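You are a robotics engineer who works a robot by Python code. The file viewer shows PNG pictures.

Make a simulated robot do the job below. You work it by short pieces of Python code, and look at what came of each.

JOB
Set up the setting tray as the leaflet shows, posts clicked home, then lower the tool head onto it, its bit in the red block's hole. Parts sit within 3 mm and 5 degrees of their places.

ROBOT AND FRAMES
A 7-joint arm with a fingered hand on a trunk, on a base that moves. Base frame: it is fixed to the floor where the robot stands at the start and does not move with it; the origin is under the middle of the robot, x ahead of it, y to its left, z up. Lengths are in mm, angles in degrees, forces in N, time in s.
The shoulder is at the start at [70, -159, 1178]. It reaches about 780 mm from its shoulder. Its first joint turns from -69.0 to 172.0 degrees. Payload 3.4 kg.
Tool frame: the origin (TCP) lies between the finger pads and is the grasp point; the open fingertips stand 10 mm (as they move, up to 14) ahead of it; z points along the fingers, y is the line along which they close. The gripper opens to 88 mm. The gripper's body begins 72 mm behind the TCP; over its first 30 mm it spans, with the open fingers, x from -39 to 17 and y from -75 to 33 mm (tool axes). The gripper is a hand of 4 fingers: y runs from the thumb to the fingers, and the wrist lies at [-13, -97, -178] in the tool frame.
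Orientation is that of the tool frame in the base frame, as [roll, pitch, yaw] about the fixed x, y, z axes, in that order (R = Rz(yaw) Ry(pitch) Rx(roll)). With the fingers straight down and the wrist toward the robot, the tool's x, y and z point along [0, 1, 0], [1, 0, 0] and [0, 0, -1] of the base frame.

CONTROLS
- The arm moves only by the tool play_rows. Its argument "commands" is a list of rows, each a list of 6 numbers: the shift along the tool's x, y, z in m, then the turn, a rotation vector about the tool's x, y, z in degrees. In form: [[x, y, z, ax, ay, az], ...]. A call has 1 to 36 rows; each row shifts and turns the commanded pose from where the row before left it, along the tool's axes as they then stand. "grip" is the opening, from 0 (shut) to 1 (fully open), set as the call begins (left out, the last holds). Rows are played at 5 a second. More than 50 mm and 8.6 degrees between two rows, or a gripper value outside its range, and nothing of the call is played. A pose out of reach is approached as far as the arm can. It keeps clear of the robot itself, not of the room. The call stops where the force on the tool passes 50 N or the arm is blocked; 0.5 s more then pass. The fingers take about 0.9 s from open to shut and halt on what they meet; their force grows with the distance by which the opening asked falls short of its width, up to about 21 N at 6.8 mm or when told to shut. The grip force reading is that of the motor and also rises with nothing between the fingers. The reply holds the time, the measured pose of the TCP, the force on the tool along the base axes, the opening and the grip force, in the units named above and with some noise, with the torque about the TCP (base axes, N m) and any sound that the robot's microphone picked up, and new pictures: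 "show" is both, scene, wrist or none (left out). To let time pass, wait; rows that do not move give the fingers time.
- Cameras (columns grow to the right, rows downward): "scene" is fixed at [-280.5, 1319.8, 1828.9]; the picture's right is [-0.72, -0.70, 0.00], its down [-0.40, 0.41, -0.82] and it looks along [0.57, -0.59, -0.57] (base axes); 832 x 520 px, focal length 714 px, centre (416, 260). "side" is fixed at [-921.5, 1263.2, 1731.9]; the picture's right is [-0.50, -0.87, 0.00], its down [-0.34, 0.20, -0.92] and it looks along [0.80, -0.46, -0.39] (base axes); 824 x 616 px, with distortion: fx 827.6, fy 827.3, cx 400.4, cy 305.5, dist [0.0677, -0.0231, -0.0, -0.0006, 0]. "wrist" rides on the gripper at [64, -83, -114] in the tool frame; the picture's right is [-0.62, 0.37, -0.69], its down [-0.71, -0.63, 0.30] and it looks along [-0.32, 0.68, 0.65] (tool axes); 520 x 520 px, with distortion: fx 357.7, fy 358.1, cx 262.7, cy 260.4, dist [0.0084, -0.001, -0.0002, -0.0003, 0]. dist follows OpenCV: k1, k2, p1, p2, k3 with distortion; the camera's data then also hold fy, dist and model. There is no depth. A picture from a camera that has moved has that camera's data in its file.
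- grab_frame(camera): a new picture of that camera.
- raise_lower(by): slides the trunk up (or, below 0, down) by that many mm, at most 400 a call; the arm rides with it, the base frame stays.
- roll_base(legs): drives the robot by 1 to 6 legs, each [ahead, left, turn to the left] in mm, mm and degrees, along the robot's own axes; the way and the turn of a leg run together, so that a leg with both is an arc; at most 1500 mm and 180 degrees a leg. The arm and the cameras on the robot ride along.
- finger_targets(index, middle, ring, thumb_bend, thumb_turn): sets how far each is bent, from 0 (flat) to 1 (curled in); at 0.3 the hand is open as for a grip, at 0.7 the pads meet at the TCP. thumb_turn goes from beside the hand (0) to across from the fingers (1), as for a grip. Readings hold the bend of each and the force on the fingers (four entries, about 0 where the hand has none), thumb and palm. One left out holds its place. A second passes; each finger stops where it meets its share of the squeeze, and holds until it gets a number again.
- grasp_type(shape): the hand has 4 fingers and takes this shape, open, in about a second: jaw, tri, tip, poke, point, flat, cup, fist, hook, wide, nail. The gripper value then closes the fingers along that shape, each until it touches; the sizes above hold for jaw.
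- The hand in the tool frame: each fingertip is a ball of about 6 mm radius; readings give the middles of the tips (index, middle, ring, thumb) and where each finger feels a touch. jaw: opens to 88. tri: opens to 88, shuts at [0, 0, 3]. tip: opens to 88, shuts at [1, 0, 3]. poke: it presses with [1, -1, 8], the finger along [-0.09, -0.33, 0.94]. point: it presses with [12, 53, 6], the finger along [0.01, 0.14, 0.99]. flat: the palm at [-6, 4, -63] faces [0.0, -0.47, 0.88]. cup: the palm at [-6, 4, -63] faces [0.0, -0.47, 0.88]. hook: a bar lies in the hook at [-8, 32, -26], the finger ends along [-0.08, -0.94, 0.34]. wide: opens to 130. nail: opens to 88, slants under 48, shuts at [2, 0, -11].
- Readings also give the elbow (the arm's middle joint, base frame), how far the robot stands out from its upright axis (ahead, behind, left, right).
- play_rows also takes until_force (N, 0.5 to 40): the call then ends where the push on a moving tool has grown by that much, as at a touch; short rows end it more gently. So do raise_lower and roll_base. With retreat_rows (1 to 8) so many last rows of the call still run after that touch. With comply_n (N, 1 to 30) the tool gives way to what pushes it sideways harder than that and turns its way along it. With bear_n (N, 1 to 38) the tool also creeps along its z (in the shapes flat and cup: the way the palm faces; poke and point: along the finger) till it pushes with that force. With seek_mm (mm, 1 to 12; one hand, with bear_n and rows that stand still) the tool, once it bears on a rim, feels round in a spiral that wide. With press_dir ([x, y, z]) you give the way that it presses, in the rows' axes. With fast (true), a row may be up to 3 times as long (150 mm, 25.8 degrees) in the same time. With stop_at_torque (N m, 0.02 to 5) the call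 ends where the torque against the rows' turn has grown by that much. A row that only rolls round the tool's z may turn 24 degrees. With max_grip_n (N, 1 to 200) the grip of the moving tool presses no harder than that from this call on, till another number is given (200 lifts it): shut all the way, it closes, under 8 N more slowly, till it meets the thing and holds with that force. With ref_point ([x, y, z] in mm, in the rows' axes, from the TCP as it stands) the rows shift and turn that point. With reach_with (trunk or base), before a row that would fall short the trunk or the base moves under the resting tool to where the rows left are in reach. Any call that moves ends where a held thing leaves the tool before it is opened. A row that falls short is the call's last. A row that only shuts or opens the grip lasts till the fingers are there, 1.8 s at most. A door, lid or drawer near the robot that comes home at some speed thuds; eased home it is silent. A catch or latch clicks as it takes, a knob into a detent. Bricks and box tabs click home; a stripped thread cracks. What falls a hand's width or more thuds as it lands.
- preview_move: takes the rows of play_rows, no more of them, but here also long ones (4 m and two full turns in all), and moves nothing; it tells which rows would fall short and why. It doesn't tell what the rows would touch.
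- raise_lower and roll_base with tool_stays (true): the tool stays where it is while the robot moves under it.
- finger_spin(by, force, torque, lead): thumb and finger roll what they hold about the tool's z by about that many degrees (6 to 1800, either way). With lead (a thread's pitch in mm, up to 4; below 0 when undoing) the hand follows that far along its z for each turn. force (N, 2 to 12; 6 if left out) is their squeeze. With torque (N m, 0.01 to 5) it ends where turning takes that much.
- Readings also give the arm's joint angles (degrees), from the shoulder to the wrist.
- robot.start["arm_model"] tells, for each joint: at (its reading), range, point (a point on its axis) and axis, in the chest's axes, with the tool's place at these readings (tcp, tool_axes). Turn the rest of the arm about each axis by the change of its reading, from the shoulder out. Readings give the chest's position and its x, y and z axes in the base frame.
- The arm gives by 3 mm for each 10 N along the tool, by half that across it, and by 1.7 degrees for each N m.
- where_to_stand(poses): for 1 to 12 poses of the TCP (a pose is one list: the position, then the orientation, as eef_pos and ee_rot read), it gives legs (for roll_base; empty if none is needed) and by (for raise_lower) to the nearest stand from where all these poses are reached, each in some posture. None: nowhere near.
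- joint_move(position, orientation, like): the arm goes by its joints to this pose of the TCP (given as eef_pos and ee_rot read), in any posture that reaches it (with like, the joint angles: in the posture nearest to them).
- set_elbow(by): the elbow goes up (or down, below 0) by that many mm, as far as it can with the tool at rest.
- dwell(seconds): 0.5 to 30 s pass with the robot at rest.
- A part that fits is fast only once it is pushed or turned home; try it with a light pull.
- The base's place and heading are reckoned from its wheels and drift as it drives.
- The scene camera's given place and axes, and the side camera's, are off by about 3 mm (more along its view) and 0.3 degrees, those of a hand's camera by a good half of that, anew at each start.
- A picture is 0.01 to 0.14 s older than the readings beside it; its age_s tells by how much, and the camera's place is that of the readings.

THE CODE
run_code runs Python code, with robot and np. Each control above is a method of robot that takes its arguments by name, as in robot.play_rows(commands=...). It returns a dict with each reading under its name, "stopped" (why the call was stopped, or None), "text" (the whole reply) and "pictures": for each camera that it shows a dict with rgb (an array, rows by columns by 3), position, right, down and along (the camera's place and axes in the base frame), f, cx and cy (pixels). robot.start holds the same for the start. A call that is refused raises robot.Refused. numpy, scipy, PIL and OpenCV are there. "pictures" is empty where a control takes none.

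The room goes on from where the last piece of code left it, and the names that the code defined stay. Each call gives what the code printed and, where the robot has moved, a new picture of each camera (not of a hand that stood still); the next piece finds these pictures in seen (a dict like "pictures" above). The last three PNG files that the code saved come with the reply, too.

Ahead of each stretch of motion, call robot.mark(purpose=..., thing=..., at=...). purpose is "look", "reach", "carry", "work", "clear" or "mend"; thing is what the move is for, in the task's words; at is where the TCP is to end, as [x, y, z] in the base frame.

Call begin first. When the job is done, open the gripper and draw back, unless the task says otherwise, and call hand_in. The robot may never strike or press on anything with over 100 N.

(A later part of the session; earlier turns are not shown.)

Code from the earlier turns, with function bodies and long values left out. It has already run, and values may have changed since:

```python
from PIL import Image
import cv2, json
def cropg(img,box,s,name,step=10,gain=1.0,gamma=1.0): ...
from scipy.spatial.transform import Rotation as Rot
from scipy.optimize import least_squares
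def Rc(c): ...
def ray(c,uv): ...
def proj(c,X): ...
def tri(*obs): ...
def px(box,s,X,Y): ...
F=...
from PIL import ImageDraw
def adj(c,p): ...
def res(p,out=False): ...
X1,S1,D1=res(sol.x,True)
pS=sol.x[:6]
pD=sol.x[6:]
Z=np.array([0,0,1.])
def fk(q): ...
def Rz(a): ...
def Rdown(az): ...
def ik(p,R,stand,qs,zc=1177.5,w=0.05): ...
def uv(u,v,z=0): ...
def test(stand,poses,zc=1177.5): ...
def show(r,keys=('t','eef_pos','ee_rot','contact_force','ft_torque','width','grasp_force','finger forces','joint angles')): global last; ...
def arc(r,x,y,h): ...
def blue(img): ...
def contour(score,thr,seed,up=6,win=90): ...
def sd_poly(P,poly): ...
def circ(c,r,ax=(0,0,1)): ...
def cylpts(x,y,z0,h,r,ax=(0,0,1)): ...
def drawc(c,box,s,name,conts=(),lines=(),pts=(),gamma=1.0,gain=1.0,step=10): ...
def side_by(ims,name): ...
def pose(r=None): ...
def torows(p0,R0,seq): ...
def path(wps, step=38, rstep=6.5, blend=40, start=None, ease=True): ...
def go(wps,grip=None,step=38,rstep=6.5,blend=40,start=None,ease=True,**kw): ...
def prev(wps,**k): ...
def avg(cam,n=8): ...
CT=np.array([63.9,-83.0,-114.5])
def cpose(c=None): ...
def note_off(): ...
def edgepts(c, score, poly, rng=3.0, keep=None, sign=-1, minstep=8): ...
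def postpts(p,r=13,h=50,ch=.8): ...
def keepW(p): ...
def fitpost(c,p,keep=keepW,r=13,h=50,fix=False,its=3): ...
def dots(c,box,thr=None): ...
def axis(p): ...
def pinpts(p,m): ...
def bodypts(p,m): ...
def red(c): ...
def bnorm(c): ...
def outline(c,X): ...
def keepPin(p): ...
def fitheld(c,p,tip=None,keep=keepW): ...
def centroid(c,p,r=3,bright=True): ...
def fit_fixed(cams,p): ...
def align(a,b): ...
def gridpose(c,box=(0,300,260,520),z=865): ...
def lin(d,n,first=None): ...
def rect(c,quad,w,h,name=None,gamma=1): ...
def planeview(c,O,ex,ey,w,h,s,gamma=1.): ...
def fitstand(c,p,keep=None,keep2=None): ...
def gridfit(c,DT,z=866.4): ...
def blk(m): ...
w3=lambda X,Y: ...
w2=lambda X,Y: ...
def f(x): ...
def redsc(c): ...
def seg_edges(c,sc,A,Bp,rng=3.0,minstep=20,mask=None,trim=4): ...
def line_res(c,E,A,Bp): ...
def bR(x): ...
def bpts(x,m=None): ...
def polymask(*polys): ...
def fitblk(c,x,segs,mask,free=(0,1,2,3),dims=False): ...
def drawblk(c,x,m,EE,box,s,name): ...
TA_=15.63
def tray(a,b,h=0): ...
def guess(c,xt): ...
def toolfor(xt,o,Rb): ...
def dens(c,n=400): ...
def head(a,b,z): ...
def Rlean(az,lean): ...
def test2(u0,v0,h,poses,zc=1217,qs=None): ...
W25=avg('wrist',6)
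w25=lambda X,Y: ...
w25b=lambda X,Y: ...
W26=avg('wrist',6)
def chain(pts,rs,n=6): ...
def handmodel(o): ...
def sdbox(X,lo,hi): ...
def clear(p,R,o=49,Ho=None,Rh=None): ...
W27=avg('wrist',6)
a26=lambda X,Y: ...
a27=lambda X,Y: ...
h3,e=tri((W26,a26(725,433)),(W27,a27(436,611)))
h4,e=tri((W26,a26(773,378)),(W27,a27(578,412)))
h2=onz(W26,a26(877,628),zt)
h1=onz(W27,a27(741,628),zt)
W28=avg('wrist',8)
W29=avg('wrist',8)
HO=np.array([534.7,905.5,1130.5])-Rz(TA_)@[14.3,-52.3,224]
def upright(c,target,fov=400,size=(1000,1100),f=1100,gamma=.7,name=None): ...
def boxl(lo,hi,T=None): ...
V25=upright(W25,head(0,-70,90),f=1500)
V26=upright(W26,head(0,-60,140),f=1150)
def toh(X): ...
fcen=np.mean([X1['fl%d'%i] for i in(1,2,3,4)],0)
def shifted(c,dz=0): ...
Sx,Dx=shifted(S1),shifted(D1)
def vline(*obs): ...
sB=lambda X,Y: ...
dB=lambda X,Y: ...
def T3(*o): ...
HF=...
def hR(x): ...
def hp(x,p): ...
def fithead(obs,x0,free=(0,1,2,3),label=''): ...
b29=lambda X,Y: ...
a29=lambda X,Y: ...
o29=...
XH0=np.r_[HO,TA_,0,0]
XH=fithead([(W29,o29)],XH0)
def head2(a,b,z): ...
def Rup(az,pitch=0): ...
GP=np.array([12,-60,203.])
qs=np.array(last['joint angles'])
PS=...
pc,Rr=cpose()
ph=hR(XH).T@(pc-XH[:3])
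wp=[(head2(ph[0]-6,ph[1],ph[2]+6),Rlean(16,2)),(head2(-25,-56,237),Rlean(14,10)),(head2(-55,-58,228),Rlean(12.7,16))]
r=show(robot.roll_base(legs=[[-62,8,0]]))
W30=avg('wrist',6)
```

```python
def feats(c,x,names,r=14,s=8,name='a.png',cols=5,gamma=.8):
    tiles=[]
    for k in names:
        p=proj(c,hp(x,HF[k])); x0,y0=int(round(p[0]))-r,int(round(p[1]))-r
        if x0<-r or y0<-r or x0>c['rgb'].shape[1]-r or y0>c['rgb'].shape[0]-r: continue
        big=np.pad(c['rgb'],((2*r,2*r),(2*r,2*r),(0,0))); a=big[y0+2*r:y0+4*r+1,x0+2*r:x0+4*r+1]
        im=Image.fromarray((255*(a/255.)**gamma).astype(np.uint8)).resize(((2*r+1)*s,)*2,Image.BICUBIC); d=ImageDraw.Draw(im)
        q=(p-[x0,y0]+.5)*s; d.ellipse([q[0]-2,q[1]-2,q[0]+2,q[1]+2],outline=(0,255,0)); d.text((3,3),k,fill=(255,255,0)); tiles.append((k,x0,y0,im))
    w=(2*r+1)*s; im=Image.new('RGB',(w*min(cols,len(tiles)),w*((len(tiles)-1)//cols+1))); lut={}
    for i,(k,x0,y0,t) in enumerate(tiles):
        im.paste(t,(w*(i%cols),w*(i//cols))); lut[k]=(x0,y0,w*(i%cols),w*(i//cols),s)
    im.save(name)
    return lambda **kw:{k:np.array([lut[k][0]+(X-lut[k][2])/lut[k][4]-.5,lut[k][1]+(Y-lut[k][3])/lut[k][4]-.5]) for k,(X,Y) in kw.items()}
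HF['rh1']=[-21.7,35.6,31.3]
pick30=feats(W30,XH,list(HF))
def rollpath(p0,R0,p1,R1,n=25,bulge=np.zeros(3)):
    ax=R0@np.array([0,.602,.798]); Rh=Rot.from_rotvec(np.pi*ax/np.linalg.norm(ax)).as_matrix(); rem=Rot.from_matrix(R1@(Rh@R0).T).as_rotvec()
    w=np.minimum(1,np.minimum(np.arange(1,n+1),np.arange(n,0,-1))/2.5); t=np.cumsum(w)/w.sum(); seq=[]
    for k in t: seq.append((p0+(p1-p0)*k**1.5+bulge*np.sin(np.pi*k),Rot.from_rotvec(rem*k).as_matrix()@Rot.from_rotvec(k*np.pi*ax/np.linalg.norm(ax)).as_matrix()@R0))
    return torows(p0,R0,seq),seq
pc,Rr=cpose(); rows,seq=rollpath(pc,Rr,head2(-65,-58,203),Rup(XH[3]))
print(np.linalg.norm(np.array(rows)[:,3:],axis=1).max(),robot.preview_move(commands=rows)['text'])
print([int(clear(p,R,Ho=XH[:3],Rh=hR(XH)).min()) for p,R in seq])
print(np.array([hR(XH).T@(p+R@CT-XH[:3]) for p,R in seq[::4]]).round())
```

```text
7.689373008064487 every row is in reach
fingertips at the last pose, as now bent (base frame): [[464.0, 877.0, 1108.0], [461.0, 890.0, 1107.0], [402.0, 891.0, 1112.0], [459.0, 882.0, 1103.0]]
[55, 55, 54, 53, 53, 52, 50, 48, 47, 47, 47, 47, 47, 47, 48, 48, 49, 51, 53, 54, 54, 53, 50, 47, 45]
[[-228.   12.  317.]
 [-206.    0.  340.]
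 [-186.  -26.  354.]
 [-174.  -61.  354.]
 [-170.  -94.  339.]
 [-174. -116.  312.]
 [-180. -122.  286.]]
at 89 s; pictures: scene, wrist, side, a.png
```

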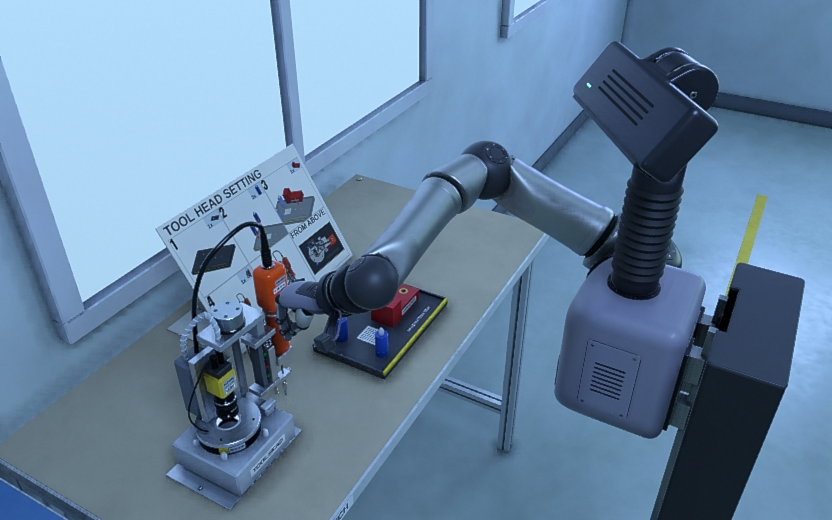

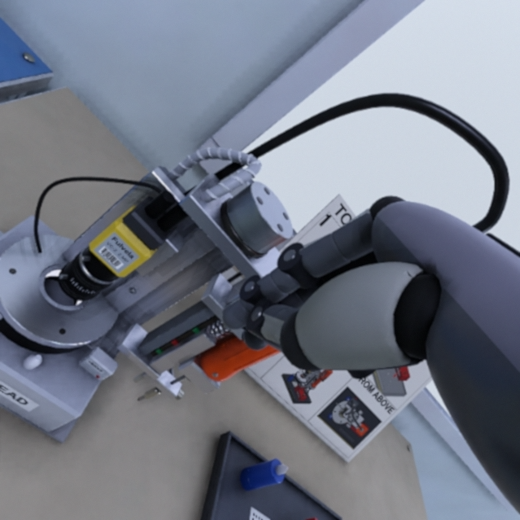

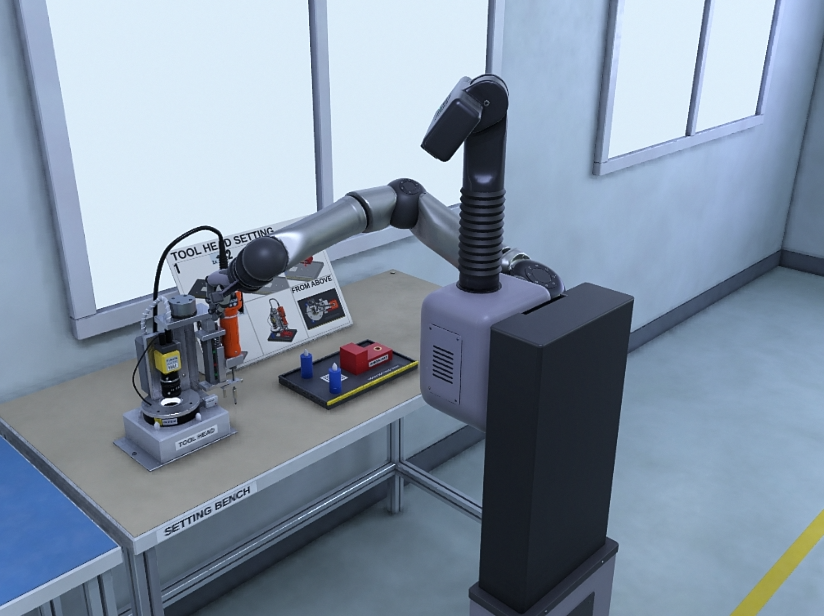

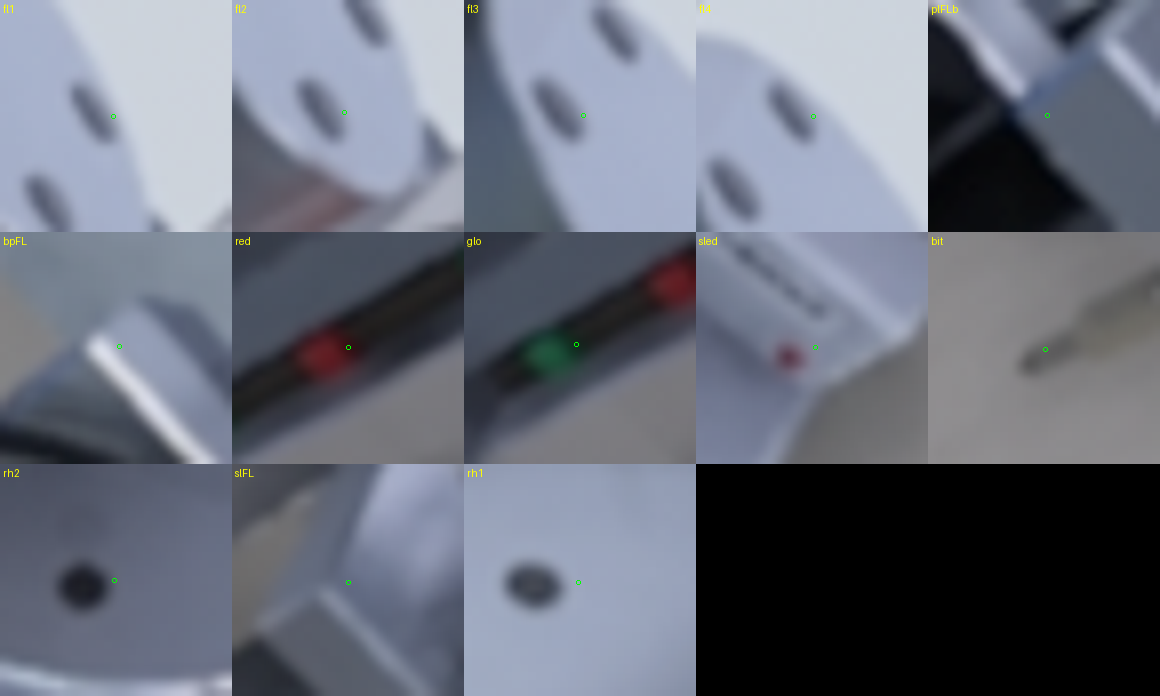

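```python
o30=pick30(fl1=(93,113),fl2=(321,110),fl3=(559,111),fl4=(792,113),plFLb=(1018,108),bpFL=(88,347),red=(323,354),glo=(549,353),sled=(790,357),bit=(1027,365),rh2=(83,587),slFL=(322,593),rh1=(534,586))
XH30=fithead([(W30,o30)],XH); XH29=XH.copy(); XH=XH30.copy()
robot.mark(purpose='reach',thing='tool head',at=[float(x) for x in head2(12,-58,203)])
r=show(robot.grasp_type(shape='jaw'))
pc,Rr=cpose(); rows,seq=rollpath(pc,Rr,head2(-55,-58,203),Rup(XH[3]))
r=show(robot.play_rows(commands=rows,grip=0.68)); note_off(); print(r['fingertips'],r['bend'],r['trunk travel left (down, up)'])
W31=avg('wrist',6); r31=last
pick31=feats(W31,XH,list(HF))
```

```text
head [506.07 955.   905.26  12.72   0.     0.  ] rms 0.37 [ 0.1  0.2  0.2  0.2  0.1  0.1 -0.1 -0.  -0.3  0.6  0.1 -0.7  0.1  0.1  0.3 -0.1 -0.5  0.1 -0.5 -0.8 -0.5  0.2  0.2 -0.7  0.5 -0. ]
stopped: None | t=90.0 eef_pos=[406.6, 877.0, 1132.9] ee_rot=[163.7, -0.2, 102.8] contact_force=[0.0, -0.4, 0.2] ft_torque=[0.02, 0.01, 0.01] width=82.2 grasp_force=0.1 finger forces=[0.1, 0.0, 0.1, 0.0, 0.0, 0.0] joint angles=[117.3, -4.4, 80.6, 89.7, 64.3, 85.6, -80.4]
stopped: None | t=95.5 eef_pos=[466.1, 886.4, 1106.8] ee_rot=[-90.0, 0.1, -77.3] contact_force=[0.6, 0.0, 0.7] ft_torque=[0.0, 0.0, -0.03] width=61.3 grasp_force=0.0 finger forces=[0.0, 0.0, 0.1, 0.0, 0.1, 0.0] joint angles=[81.5, -8.8, 99.9, 81.9, 26.4, 97.4, 83.5]
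   > joints allow a turn about the tool's z of: [120.0, -40.0]
   cam-derived tcp [ 466.18  885.4  1107.79] [-90.06   0.19 -77.15]
[[4.9, 35.0, 3.9], [-9.1, 35.7, 3.2], [-23.7, 36.4, -0.3], [-0.4, -36.1, 3.2]] [0.43, 0.43, 0.43, 0.42, 0.99] [-815.0, 25.0]
at 96 s; pictures: scene, wrist, side, a.png
```

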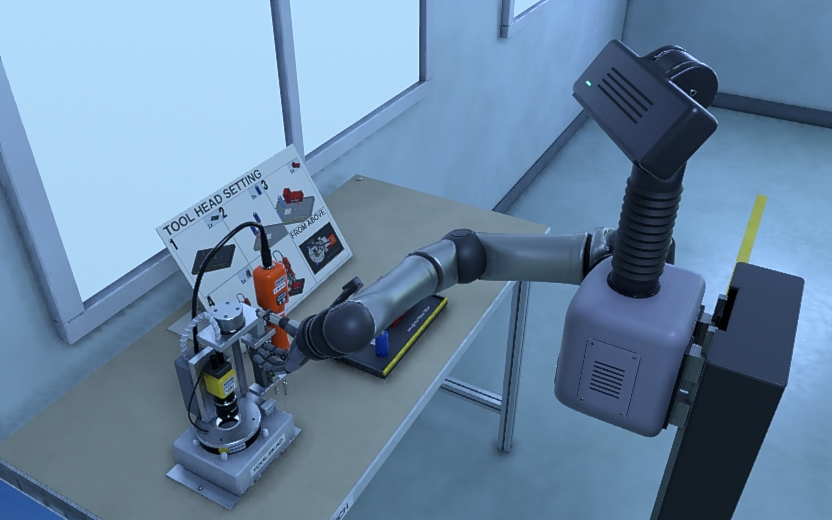

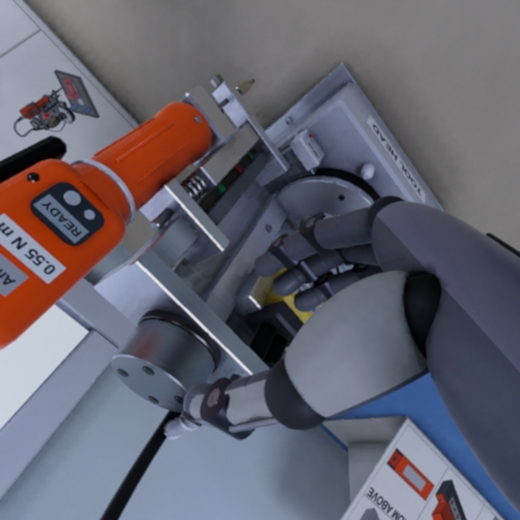

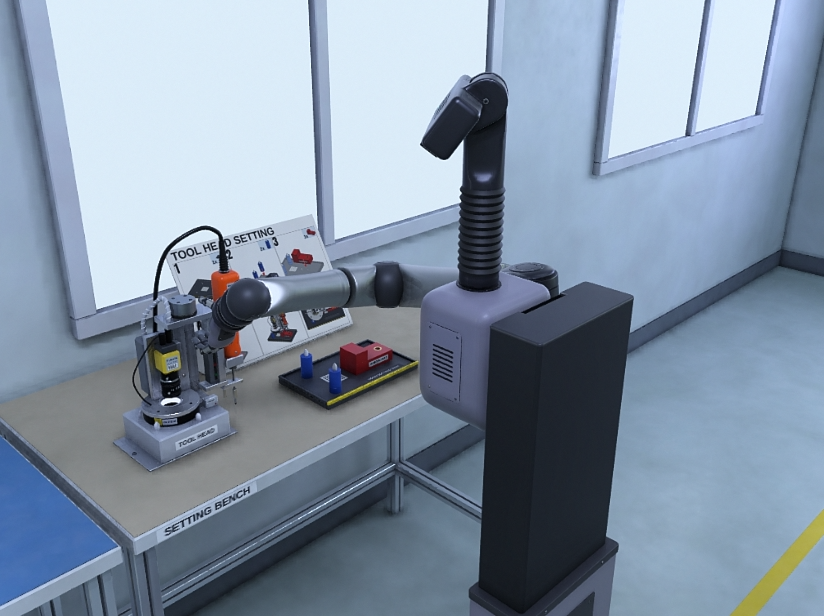

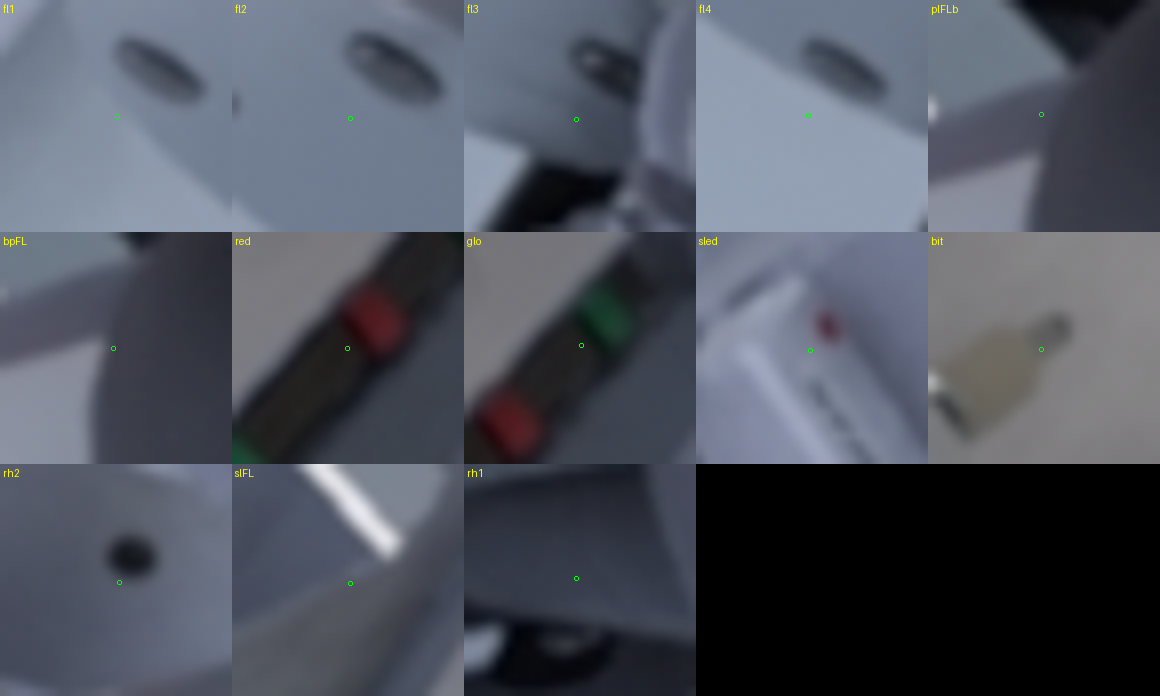

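```python
o31=pick31(fl1=(160,71),fl2=(394,69),fl4=(845,70),red=(375,323),glo=(606,318),sled=(828,326),bit=(1056,326),rh2=(132,557),slFL=(392,548))
XH31=fithead([(W31,o31)],XH); fithead([(W31,o31)],XH31,free=range(6))
def mount(c,m):
    pc,Rr=cpose(c); c=dict(c); c['position']=np.array(c['position'])+Rr@m[:3]; R=Rc(c)@(Rr@Rot.from_rotvec(np.radians(m[3:6])).as_matrix()@Rr.T).T; c['right'],c['down'],c['along']=R; return c
def g(y):
    x=np.r_[y[:4],0,0]; m=y[4:10]; R=[]
    for c,o,dp in((W30,o30,y[10:13]),(W31,o31,y[13:16])):
        c2=mount(c,m); c2['position']=c2['position']+dp; R+=[(proj(c2,hp(x,HF[k]))-u)/.4 for k,u in o.items()]
    Rm=Rot.from_rotvec(np.radians(m[3:])).as_matrix(); d=m[:3]+Rm@(-CT)+CT
    return np.r_[np.concatenate(R),m[:3]/2,m[3:]/.2,y[10:]/.7,(d[:2]-[1,-2.2])/.5]
s=least_squares(g,np.r_[XH[:4],np.zeros(12)]); print(s.x); MT=s.x[4:10]; XHm=np.r_[s.x[:4],0,0]
print('offset at TCP',MT[:3]+Rot.from_rotvec(np.radians(MT[3:])).as_matrix()@(-CT)+CT)
xm=fithead([(mount(W31,MT),o31)],XH31); pc,Rr=cpose(W31); print('TCP in head frame',hR(xm).T@(pc-xm[:3]))
S31=adj(avg('scene',6),pS); D31=adj(avg('side',6),pD)
side_by([cropg(S31['rgb'],(200,290,320,400),7,None,10,gamma=.7),cropg(D31['rgb'],(150,280,250,390),7,None,10,gamma=.7)],'a.png')
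V31=upright(W31,head2(0,-55,175),f=900,gamma=.7,name='b.png')
```

```text
head [504.43 954.42 902.02  12.72   0.     0.  ] rms 0.44 [-0.2 -0.2 -0.1 -0.1  0.2  0.1 -0.1 -0.3 -0.1  0.2  0.4  0.2  0.8  0.5  0.9  0.  -1.2 -0.1]
 head [505.48 954.19 901.88  12.24  -0.16  -0.2 ] rms 0.32 [-0.1 -0.1  0.5  0.1  0.2  0.1 -0.2 -0.5 -0.3  0.   0.   0.2  0.4  0.   0.2  0.2 -1.  -0.1]
[504.99 954.6  904.16  12.4    0.73  -2.13   0.55  -0.1    0.02   0.16   0.22  -0.37  -0.17  -0.22   0.37   0.17]
offset at TCP [ 0.54 -2.11  0.43]
 head [505.38 954.24 903.98  12.31   0.     0.  ] rms 0.34 [-0.1 -0.1  0.3  0.1  0.2  0.  -0.3 -0.4 -0.3  0.1  0.1  0.1  0.5  0.   0.3  0.1 -1.1  0. ]
TCP in head frame [-52.97 -58.9  203.81]
at 96 s; pictures: a.png, b.png
```

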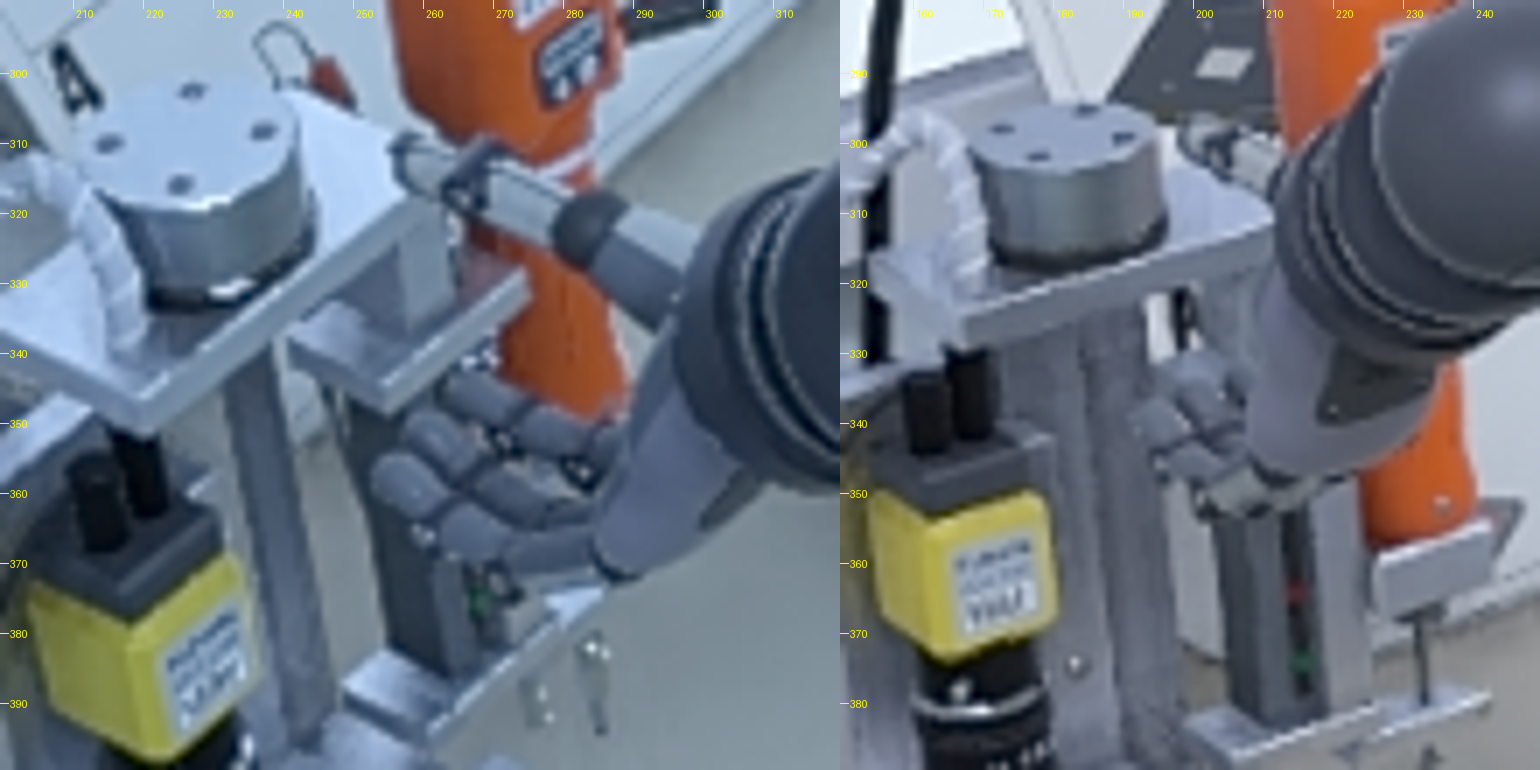

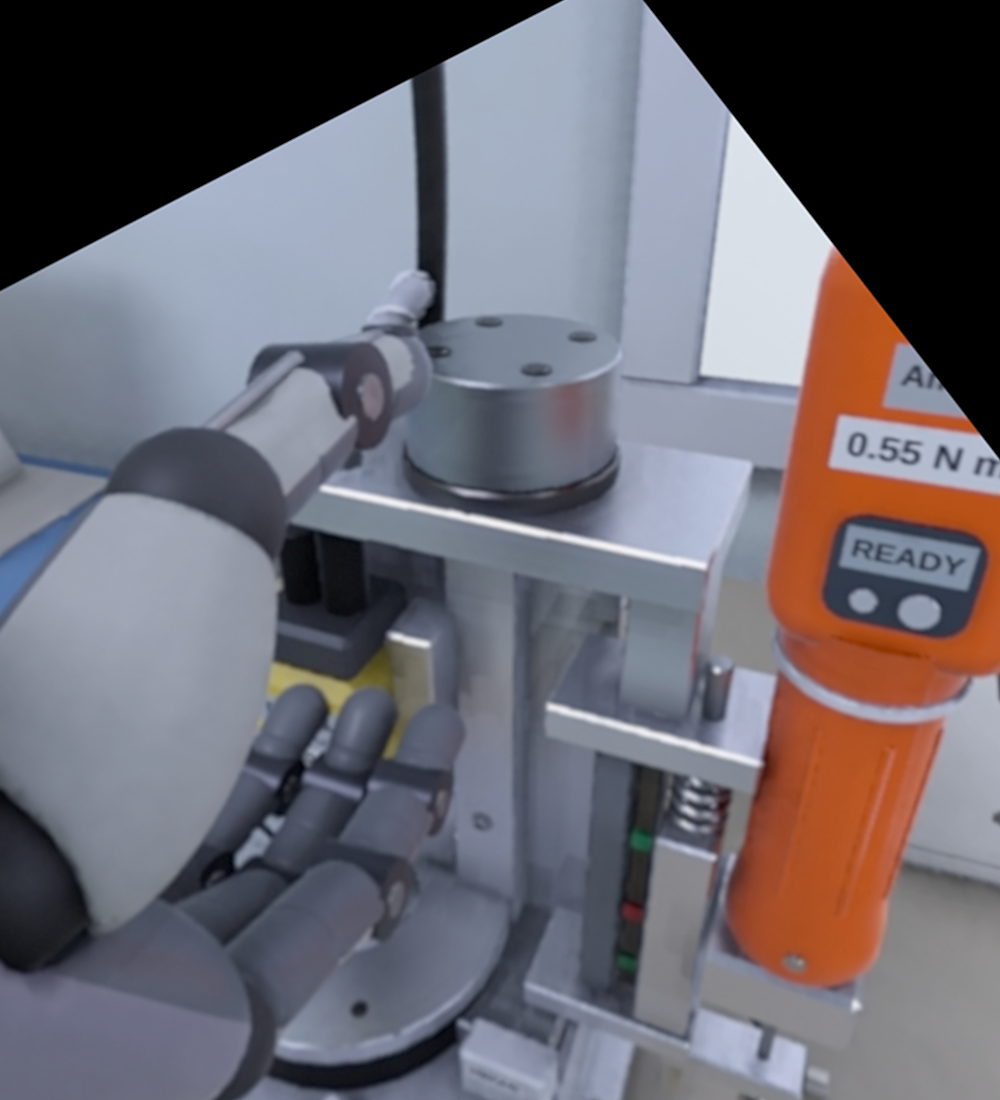

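```python
d=hR(xm)@np.array([64.0,0,0])
r=show(robot.play_rows(commands=lin(d,13),until_force=3)); note_off(); print(r['fingertips'],r.get('touch'))
W32=mount(avg('wrist',8),MT); r32=last
pick32=feats(W32,xm,list(HF))
```

```text
stopped: None | t=98.8 eef_pos=[526.8, 901.0, 1106.4] ee_rot=[-90.0, 0.2, -77.1] contact_force=[0.4, 0.3, -0.9] ft_torque=[0.01, 0.03, 0.0] width=61.3 grasp_force=0.0 finger forces=[0.1, 0.0, 0.0, 0.1, 0.1, 0.0] joint angles=[83.3, -11.0, 100.6, 66.3, 27.3, 86.0, 76.9]
   > joints allow a turn about the tool's z of: [110.0, -30.0]
   cam-derived tcp [ 527.82  899.47 1108.09] [-90.1    0.17 -77.15]
[[4.9, 35.0, 3.9], [-9.1, 35.7, 3.2], [-23.7, 36.4, -0.3], [-0.4, -36.1, 3.2]] None
at 99 s; pictures: scene, wrist, side, a.png
```

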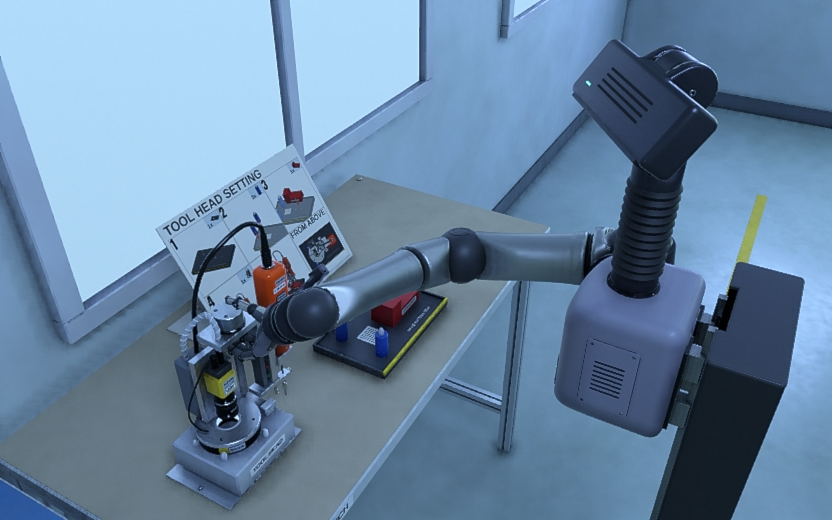

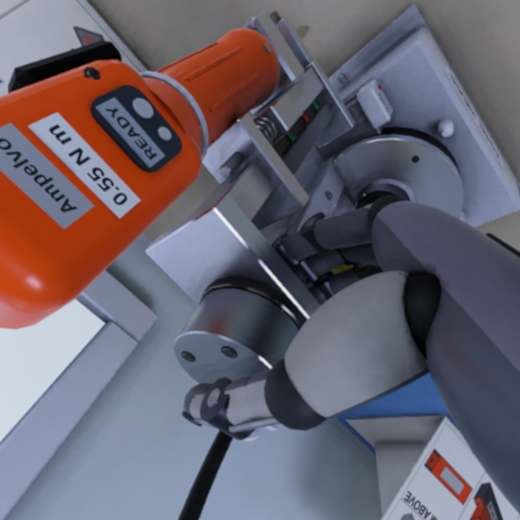

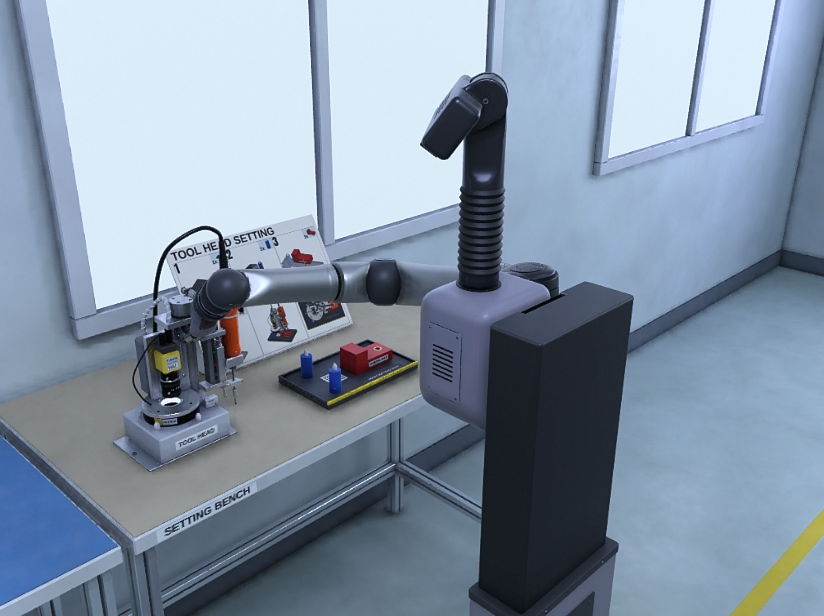

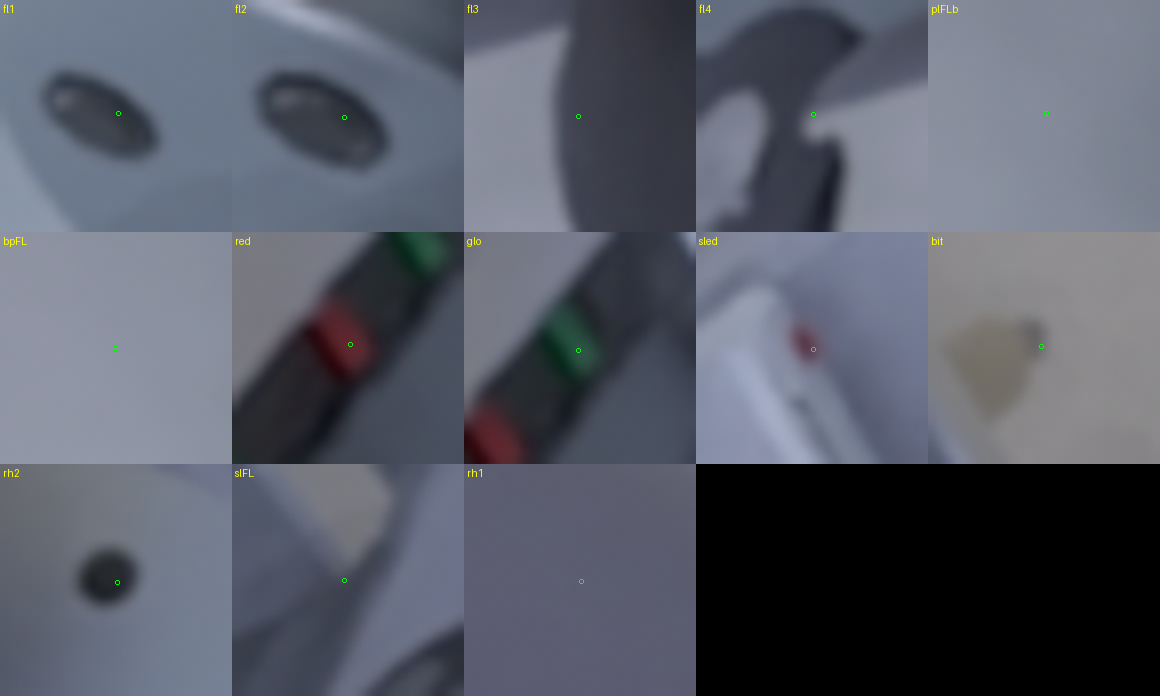

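```python
o32=pick32(fl1=(100,115),fl2=(323,121),red=(344,340),glo=(572,343),sled=(805,346),bit=(1032,334),rh2=(108,577))
x32=fithead([(W32,o32)],xm); pc,Rr=cpose(); print('TCP in head frame',hR(x32).T@(pc-x32[:3]))
W31m=mount(W31,MT)
cropg(W32['rgb'],(20,0,340,230),4,'a.png',20,gamma=.8)
cropg(W31m['rgb'],(0,70,270,290),5,'b.png',20,gamma=.8)
```

```text
head [505.75 953.43 904.78  12.19   0.     0.  ] rms 0.30 [-0.3  0.   0.1 -0.2 -0.4 -0.2 -0.2  0.1  0.3 -0.2  0.4  0.6  0.4  0.4]
TCP in head frame [ 10.19 -57.4  203.31]
at 99 s; pictures: a.png, b.png
```

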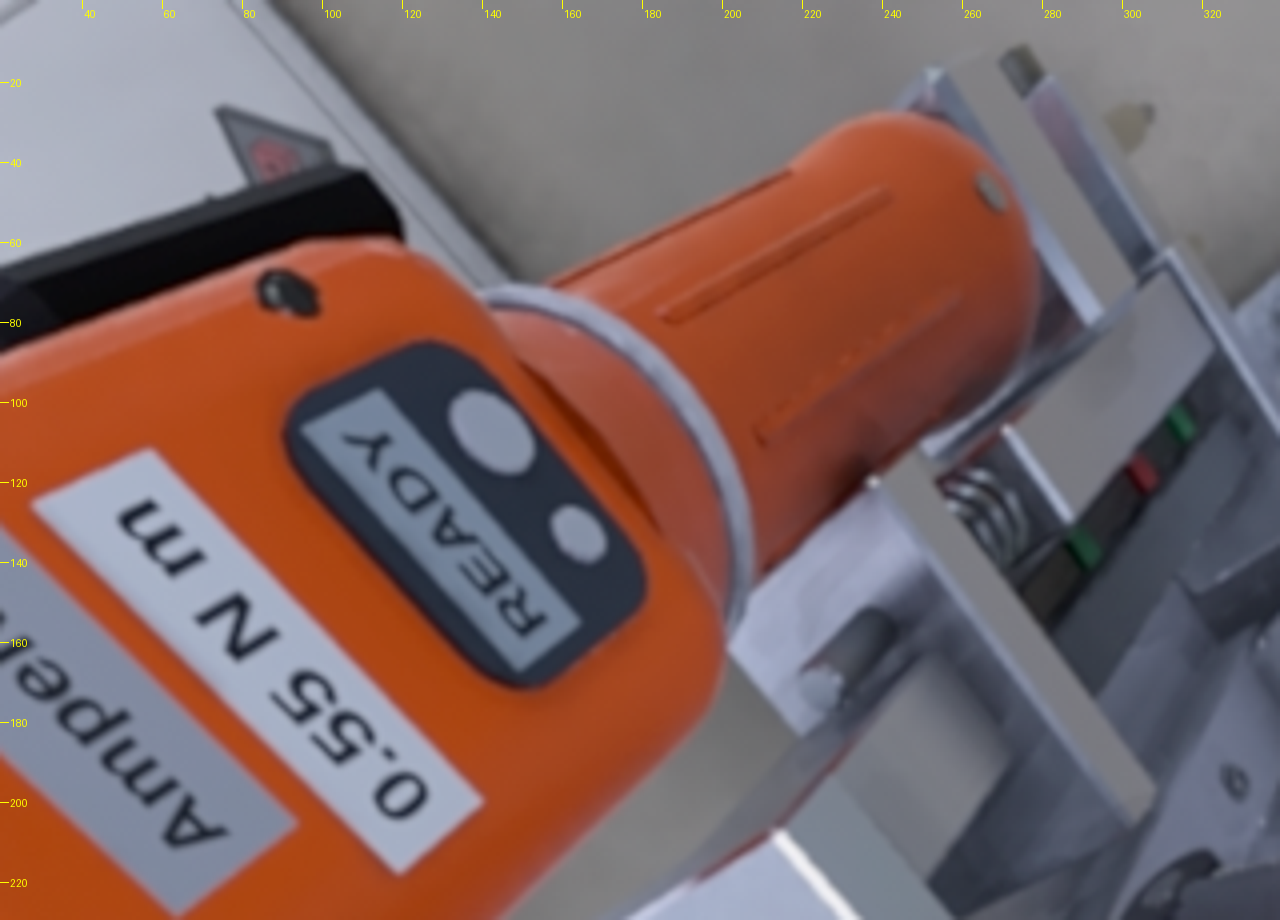

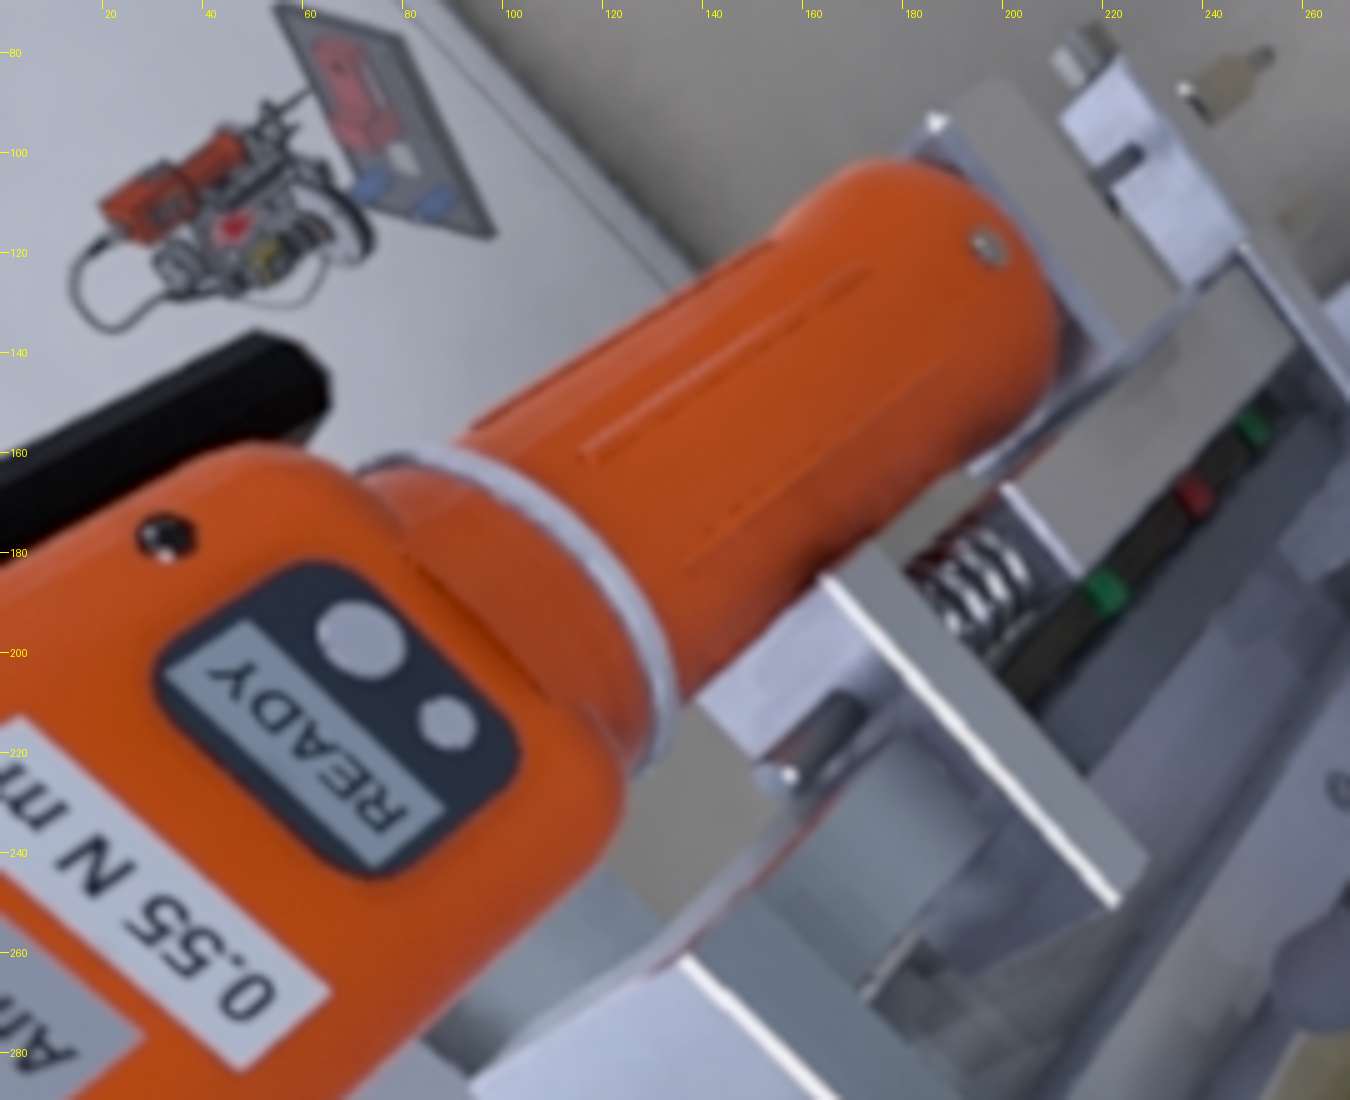

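```python
def inhead(c,x):
    c=dict(c); R=Rc(c)@hR(x); c['position']=hR(x).T@(np.array(c['position'])-x[:3]); c['right'],c['down'],c['along']=R; return c
A32,A31=inhead(W32,x32),inhead(W31m,xm)
p32=lambda X,Y:px((20,0),4,X,Y); p31=lambda X,Y:px((0,70),5,X,Y)
for k,a,b in[('btn1',(492,432),(361,639)),('btn2',(579,534),(448,722)),('lab1',(486,801),(334,993)),('lab2',(398,876),(241,1074)),('lab3',(153,447),(22,714)),('disp',(524,673),(375,870)),('dscr',(992,191),(989,247)),('ghi',(1083,545),(1106,593))]:
    X,e=tri((A32,p32(*a)),(A31,p31(*b))); HF[k]=X; o32[k]=p32(*a); print(k,X,e)
TK=['fl1','fl2','red','glo','ghi','rh2','sled','btn1','btn2','lab1','lab2','lab3','disp','dscr']
# put the tracked marks exactly on their rays in the reference picture
HT={}
for k in TK:
    o,d=ray(A32,o32[k]); HT[k]=o+d*(d@(np.array(HF[k])-o))
def track(c,x0,r=8,srch=14,verbose=True):
    x=np.array(x0,float); ref=W32['rgb'].astype(np.float32); cur=c['rgb'].astype(np.float32); obs={}
    for k in TK:
        rr={'sled':4,'rh2':6,'dscr':6,'btn1':12,'red':6,'glo':6,'ghi':6}.get(k,r)
        t=cv2.getRectSubPix(ref,(2*rr+1,2*rr+1),tuple(map(float,o32[k]))); p=np.round(proj(c,hp(x,HT[k])))
        w=cv2.getRectSubPix(cur,(2*(rr+srch)+1,)*2,tuple(map(float,p))); m=cv2.matchTemplate(w,t,cv2.TM_CCOEFF_NORMED)
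        j,i=np.unravel_index(m.argmax(),m.shape)
        if m.max()<.75 or min(i,j)==0 or max(i,j)==2*srch: continue
        sub=lambda a,b,c_:(a-c_)/(2*(a-2*b+c_))
        obs[k]=p+[i-srch+sub(*m[j,i-1:i+2]),j-srch+sub(*m[j-1:j+2,i])]
    s=least_squares(lambda y:np.concatenate([proj(c,hp(y,HT[k]))-u for k,u in obs.items()]),x,loss='cauchy',f_scale=.4); x=s.x
    if verbose: print('head',x[:3],'yaw %.2f tiltx %.2f tilty %.2f'%tuple(x[3:]),'n',len(obs),'med res %.2f'%np.median(np.abs(s.fun)),'max %.1f'%np.abs(s.fun).max())
    return x
def look(n=4):
    c=avg('wrist',n); pc,Rr=cpose(c); return mount(c,MT),pc,Rr
def rel(x,pc,Rr): return Rr.T@(x[:3]-pc),Rr.T@hR(x)
def unrel(xt,pc,Rr):
    e=Rot.from_matrix(Rr@xt[1]).as_euler('xyz',degrees=True); return np.r_[pc+Rr@xt[0],e[2],e[0],e[1]]
track(W32,x32)
r=show(robot.play_rows(commands=[[0,0,0.0008,0,0,0]]+[[0]*6]*11,grip=0.0)); print(r['fingertips'],r.get('touch'),r['bend'])
W33,pc,Rr=look(); x33=track(W33,x32); print('TCP in head frame',hR(x33).T@(pc-x33[:3])); xt=rel(x33,pc,Rr)
```

```text
btn1 [ -21.61 -142.57  199.06] [-0.39 -0.35  0.31  0.21]
btn2 [ -21.59 -133.41  198.96] [-0.31 -0.31  0.25  0.2 ]
lab1 [ -20.83 -123.13  222.89] [-0.17 -0.17  0.13  0.11]
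lab2 [ -20.65 -123.16  232.15] [-0.12 -0.12  0.09  0.07]
lab3 [ -20.02 -151.66  222.24] [-0.61 -0.37  0.45  0.19]
disp [ -22.53 -128.01  213.88] [-0.4  -0.39  0.31  0.25]
dscr [ -19.02 -138.35   95.09] [-0.01 -0.02  0.01  0.01]
ghi [ -7.16 -97.3  106.53] [ 0.25  0.39 -0.22 -0.3 ]
head [505.73 953.38 904.77] yaw 12.20 tiltx -0.02 tilty -0.01 n 14 med res 0.04 max 0.3
stopped: None | t=102.8 eef_pos=[528.5, 900.5, 1107.2] ee_rot=[-90.1, 0.1, -77.0] contact_force=[0.2, 0.0, 0.0] ft_torque=[-0.06, 0.03, 0.0] width=34.9 grasp_force=21.4 finger forces=[11.8, 6.7, 2.7, 0.1, 20.5, 0.1] joint angles=[83.3, -11.1, 100.6, 66.0, 27.4, 85.9, 76.7]
   > mean force: [-0.27, -0.35, -0.03]
   > joints allow a turn about the tool's z of: [110.0, -30.0]
[[4.5, 25.1, 3.2], [-10.2, 27.2, 3.6], [-22.7, 27.7, 0.8], [-0.2, -22.3, 2.8]] [[5.6, 23.5, 3.3], [-8.8, 23.8, 3.7], [-23.0, 23.1, 0.1], [-0.4, -18.9, 2.1]] [0.52, 0.51, 0.51, 0.56, 1.0]
head [505.87 954.02 904.9 ] yaw 12.29 tiltx -0.02 tilty -0.10 n 13 med res 0.07 max 0.5
TCP in head frame [ 11.53 -58.08 203.7 ]
at 103 s; pictures: scene, wrist, side
```

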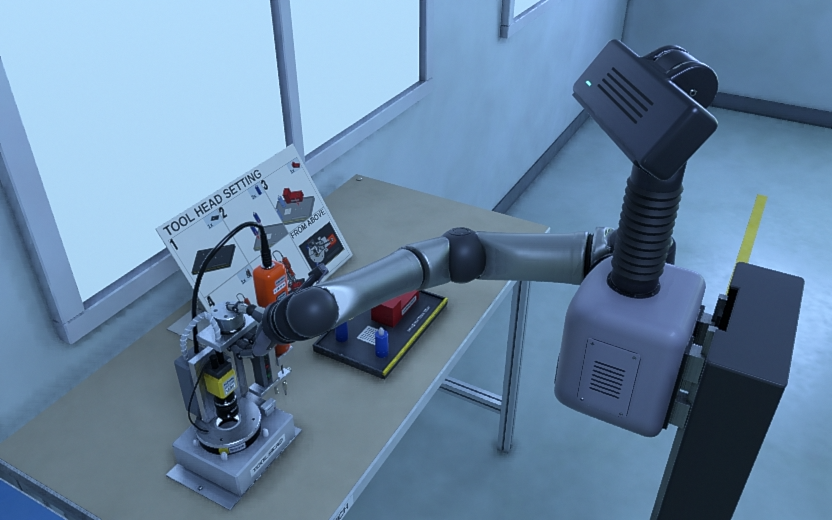

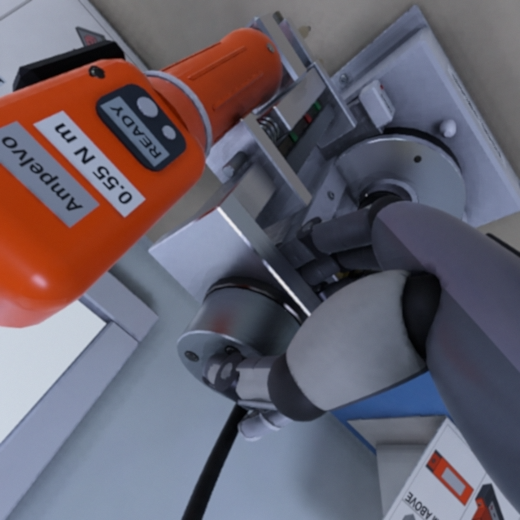

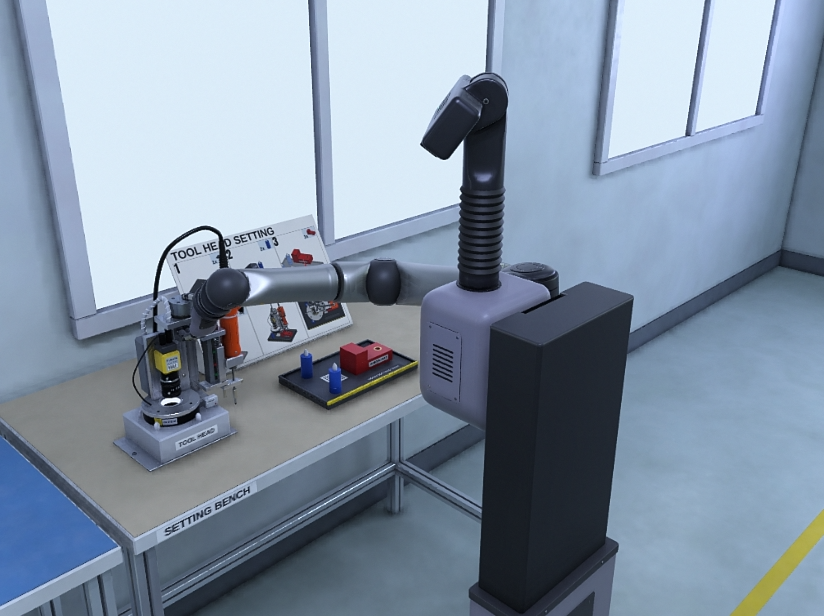

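```python
robot.mark(purpose='carry',thing='tool head',at=[float(x) for x in tray(11.5,-53.5,53+204)])
r=show(robot.play_rows(commands=lin([0,0,10],6)+[[0]*6]*3)); print(r['fingertips'],r.get('touch'),r['bend'])
W34,pc,Rr=look(); x34=track(W34,x33+[0,0,2,0,0,0]); print(pc,'TCP in head frame',hR(x34).T@(pc-x34[:3]))
```

```text
stopped: None | t=104.8 eef_pos=[527.9, 900.8, 1113.2] ee_rot=[-90.6, -0.2, -77.1] contact_force=[-0.8, -1.7, -18.1] ft_torque=[-0.23, 0.26, 0.07] width=37.6 grasp_force=20.8 finger forces=[15.0, 16.7, 4.4, 0.0, 13.6, 0.0] joint angles=[84.2, -11.3, 101.3, 66.0, 28.3, 86.7, 76.0]
   > mean force: [-0.83, -0.77, -17.72]
   > joints allow a turn about the tool's z of: [110.0, -30.0]
[[5.2, 31.4, 3.4], [-9.4, 31.6, 4.1], [-22.7, 31.8, 0.1], [0.7, -17.1, 1.5]] [[4.6, 28.3, 4.3], [-8.9, 28.9, 4.4], [-22.2, 28.8, 0.0], [0.0, -13.6, 2.3]] [0.47, 0.47, 0.47, 0.59, 1.0]
head [505.18 952.52 905.42] yaw 12.54 tiltx -0.39 tilty 0.25 n 13 med res 0.08 max 0.4
[ 529.02  900.29 1114.46] TCP in head frame [ 11.03 -57.6  208.7 ]
at 105 s; pictures: scene, wrist, side
```

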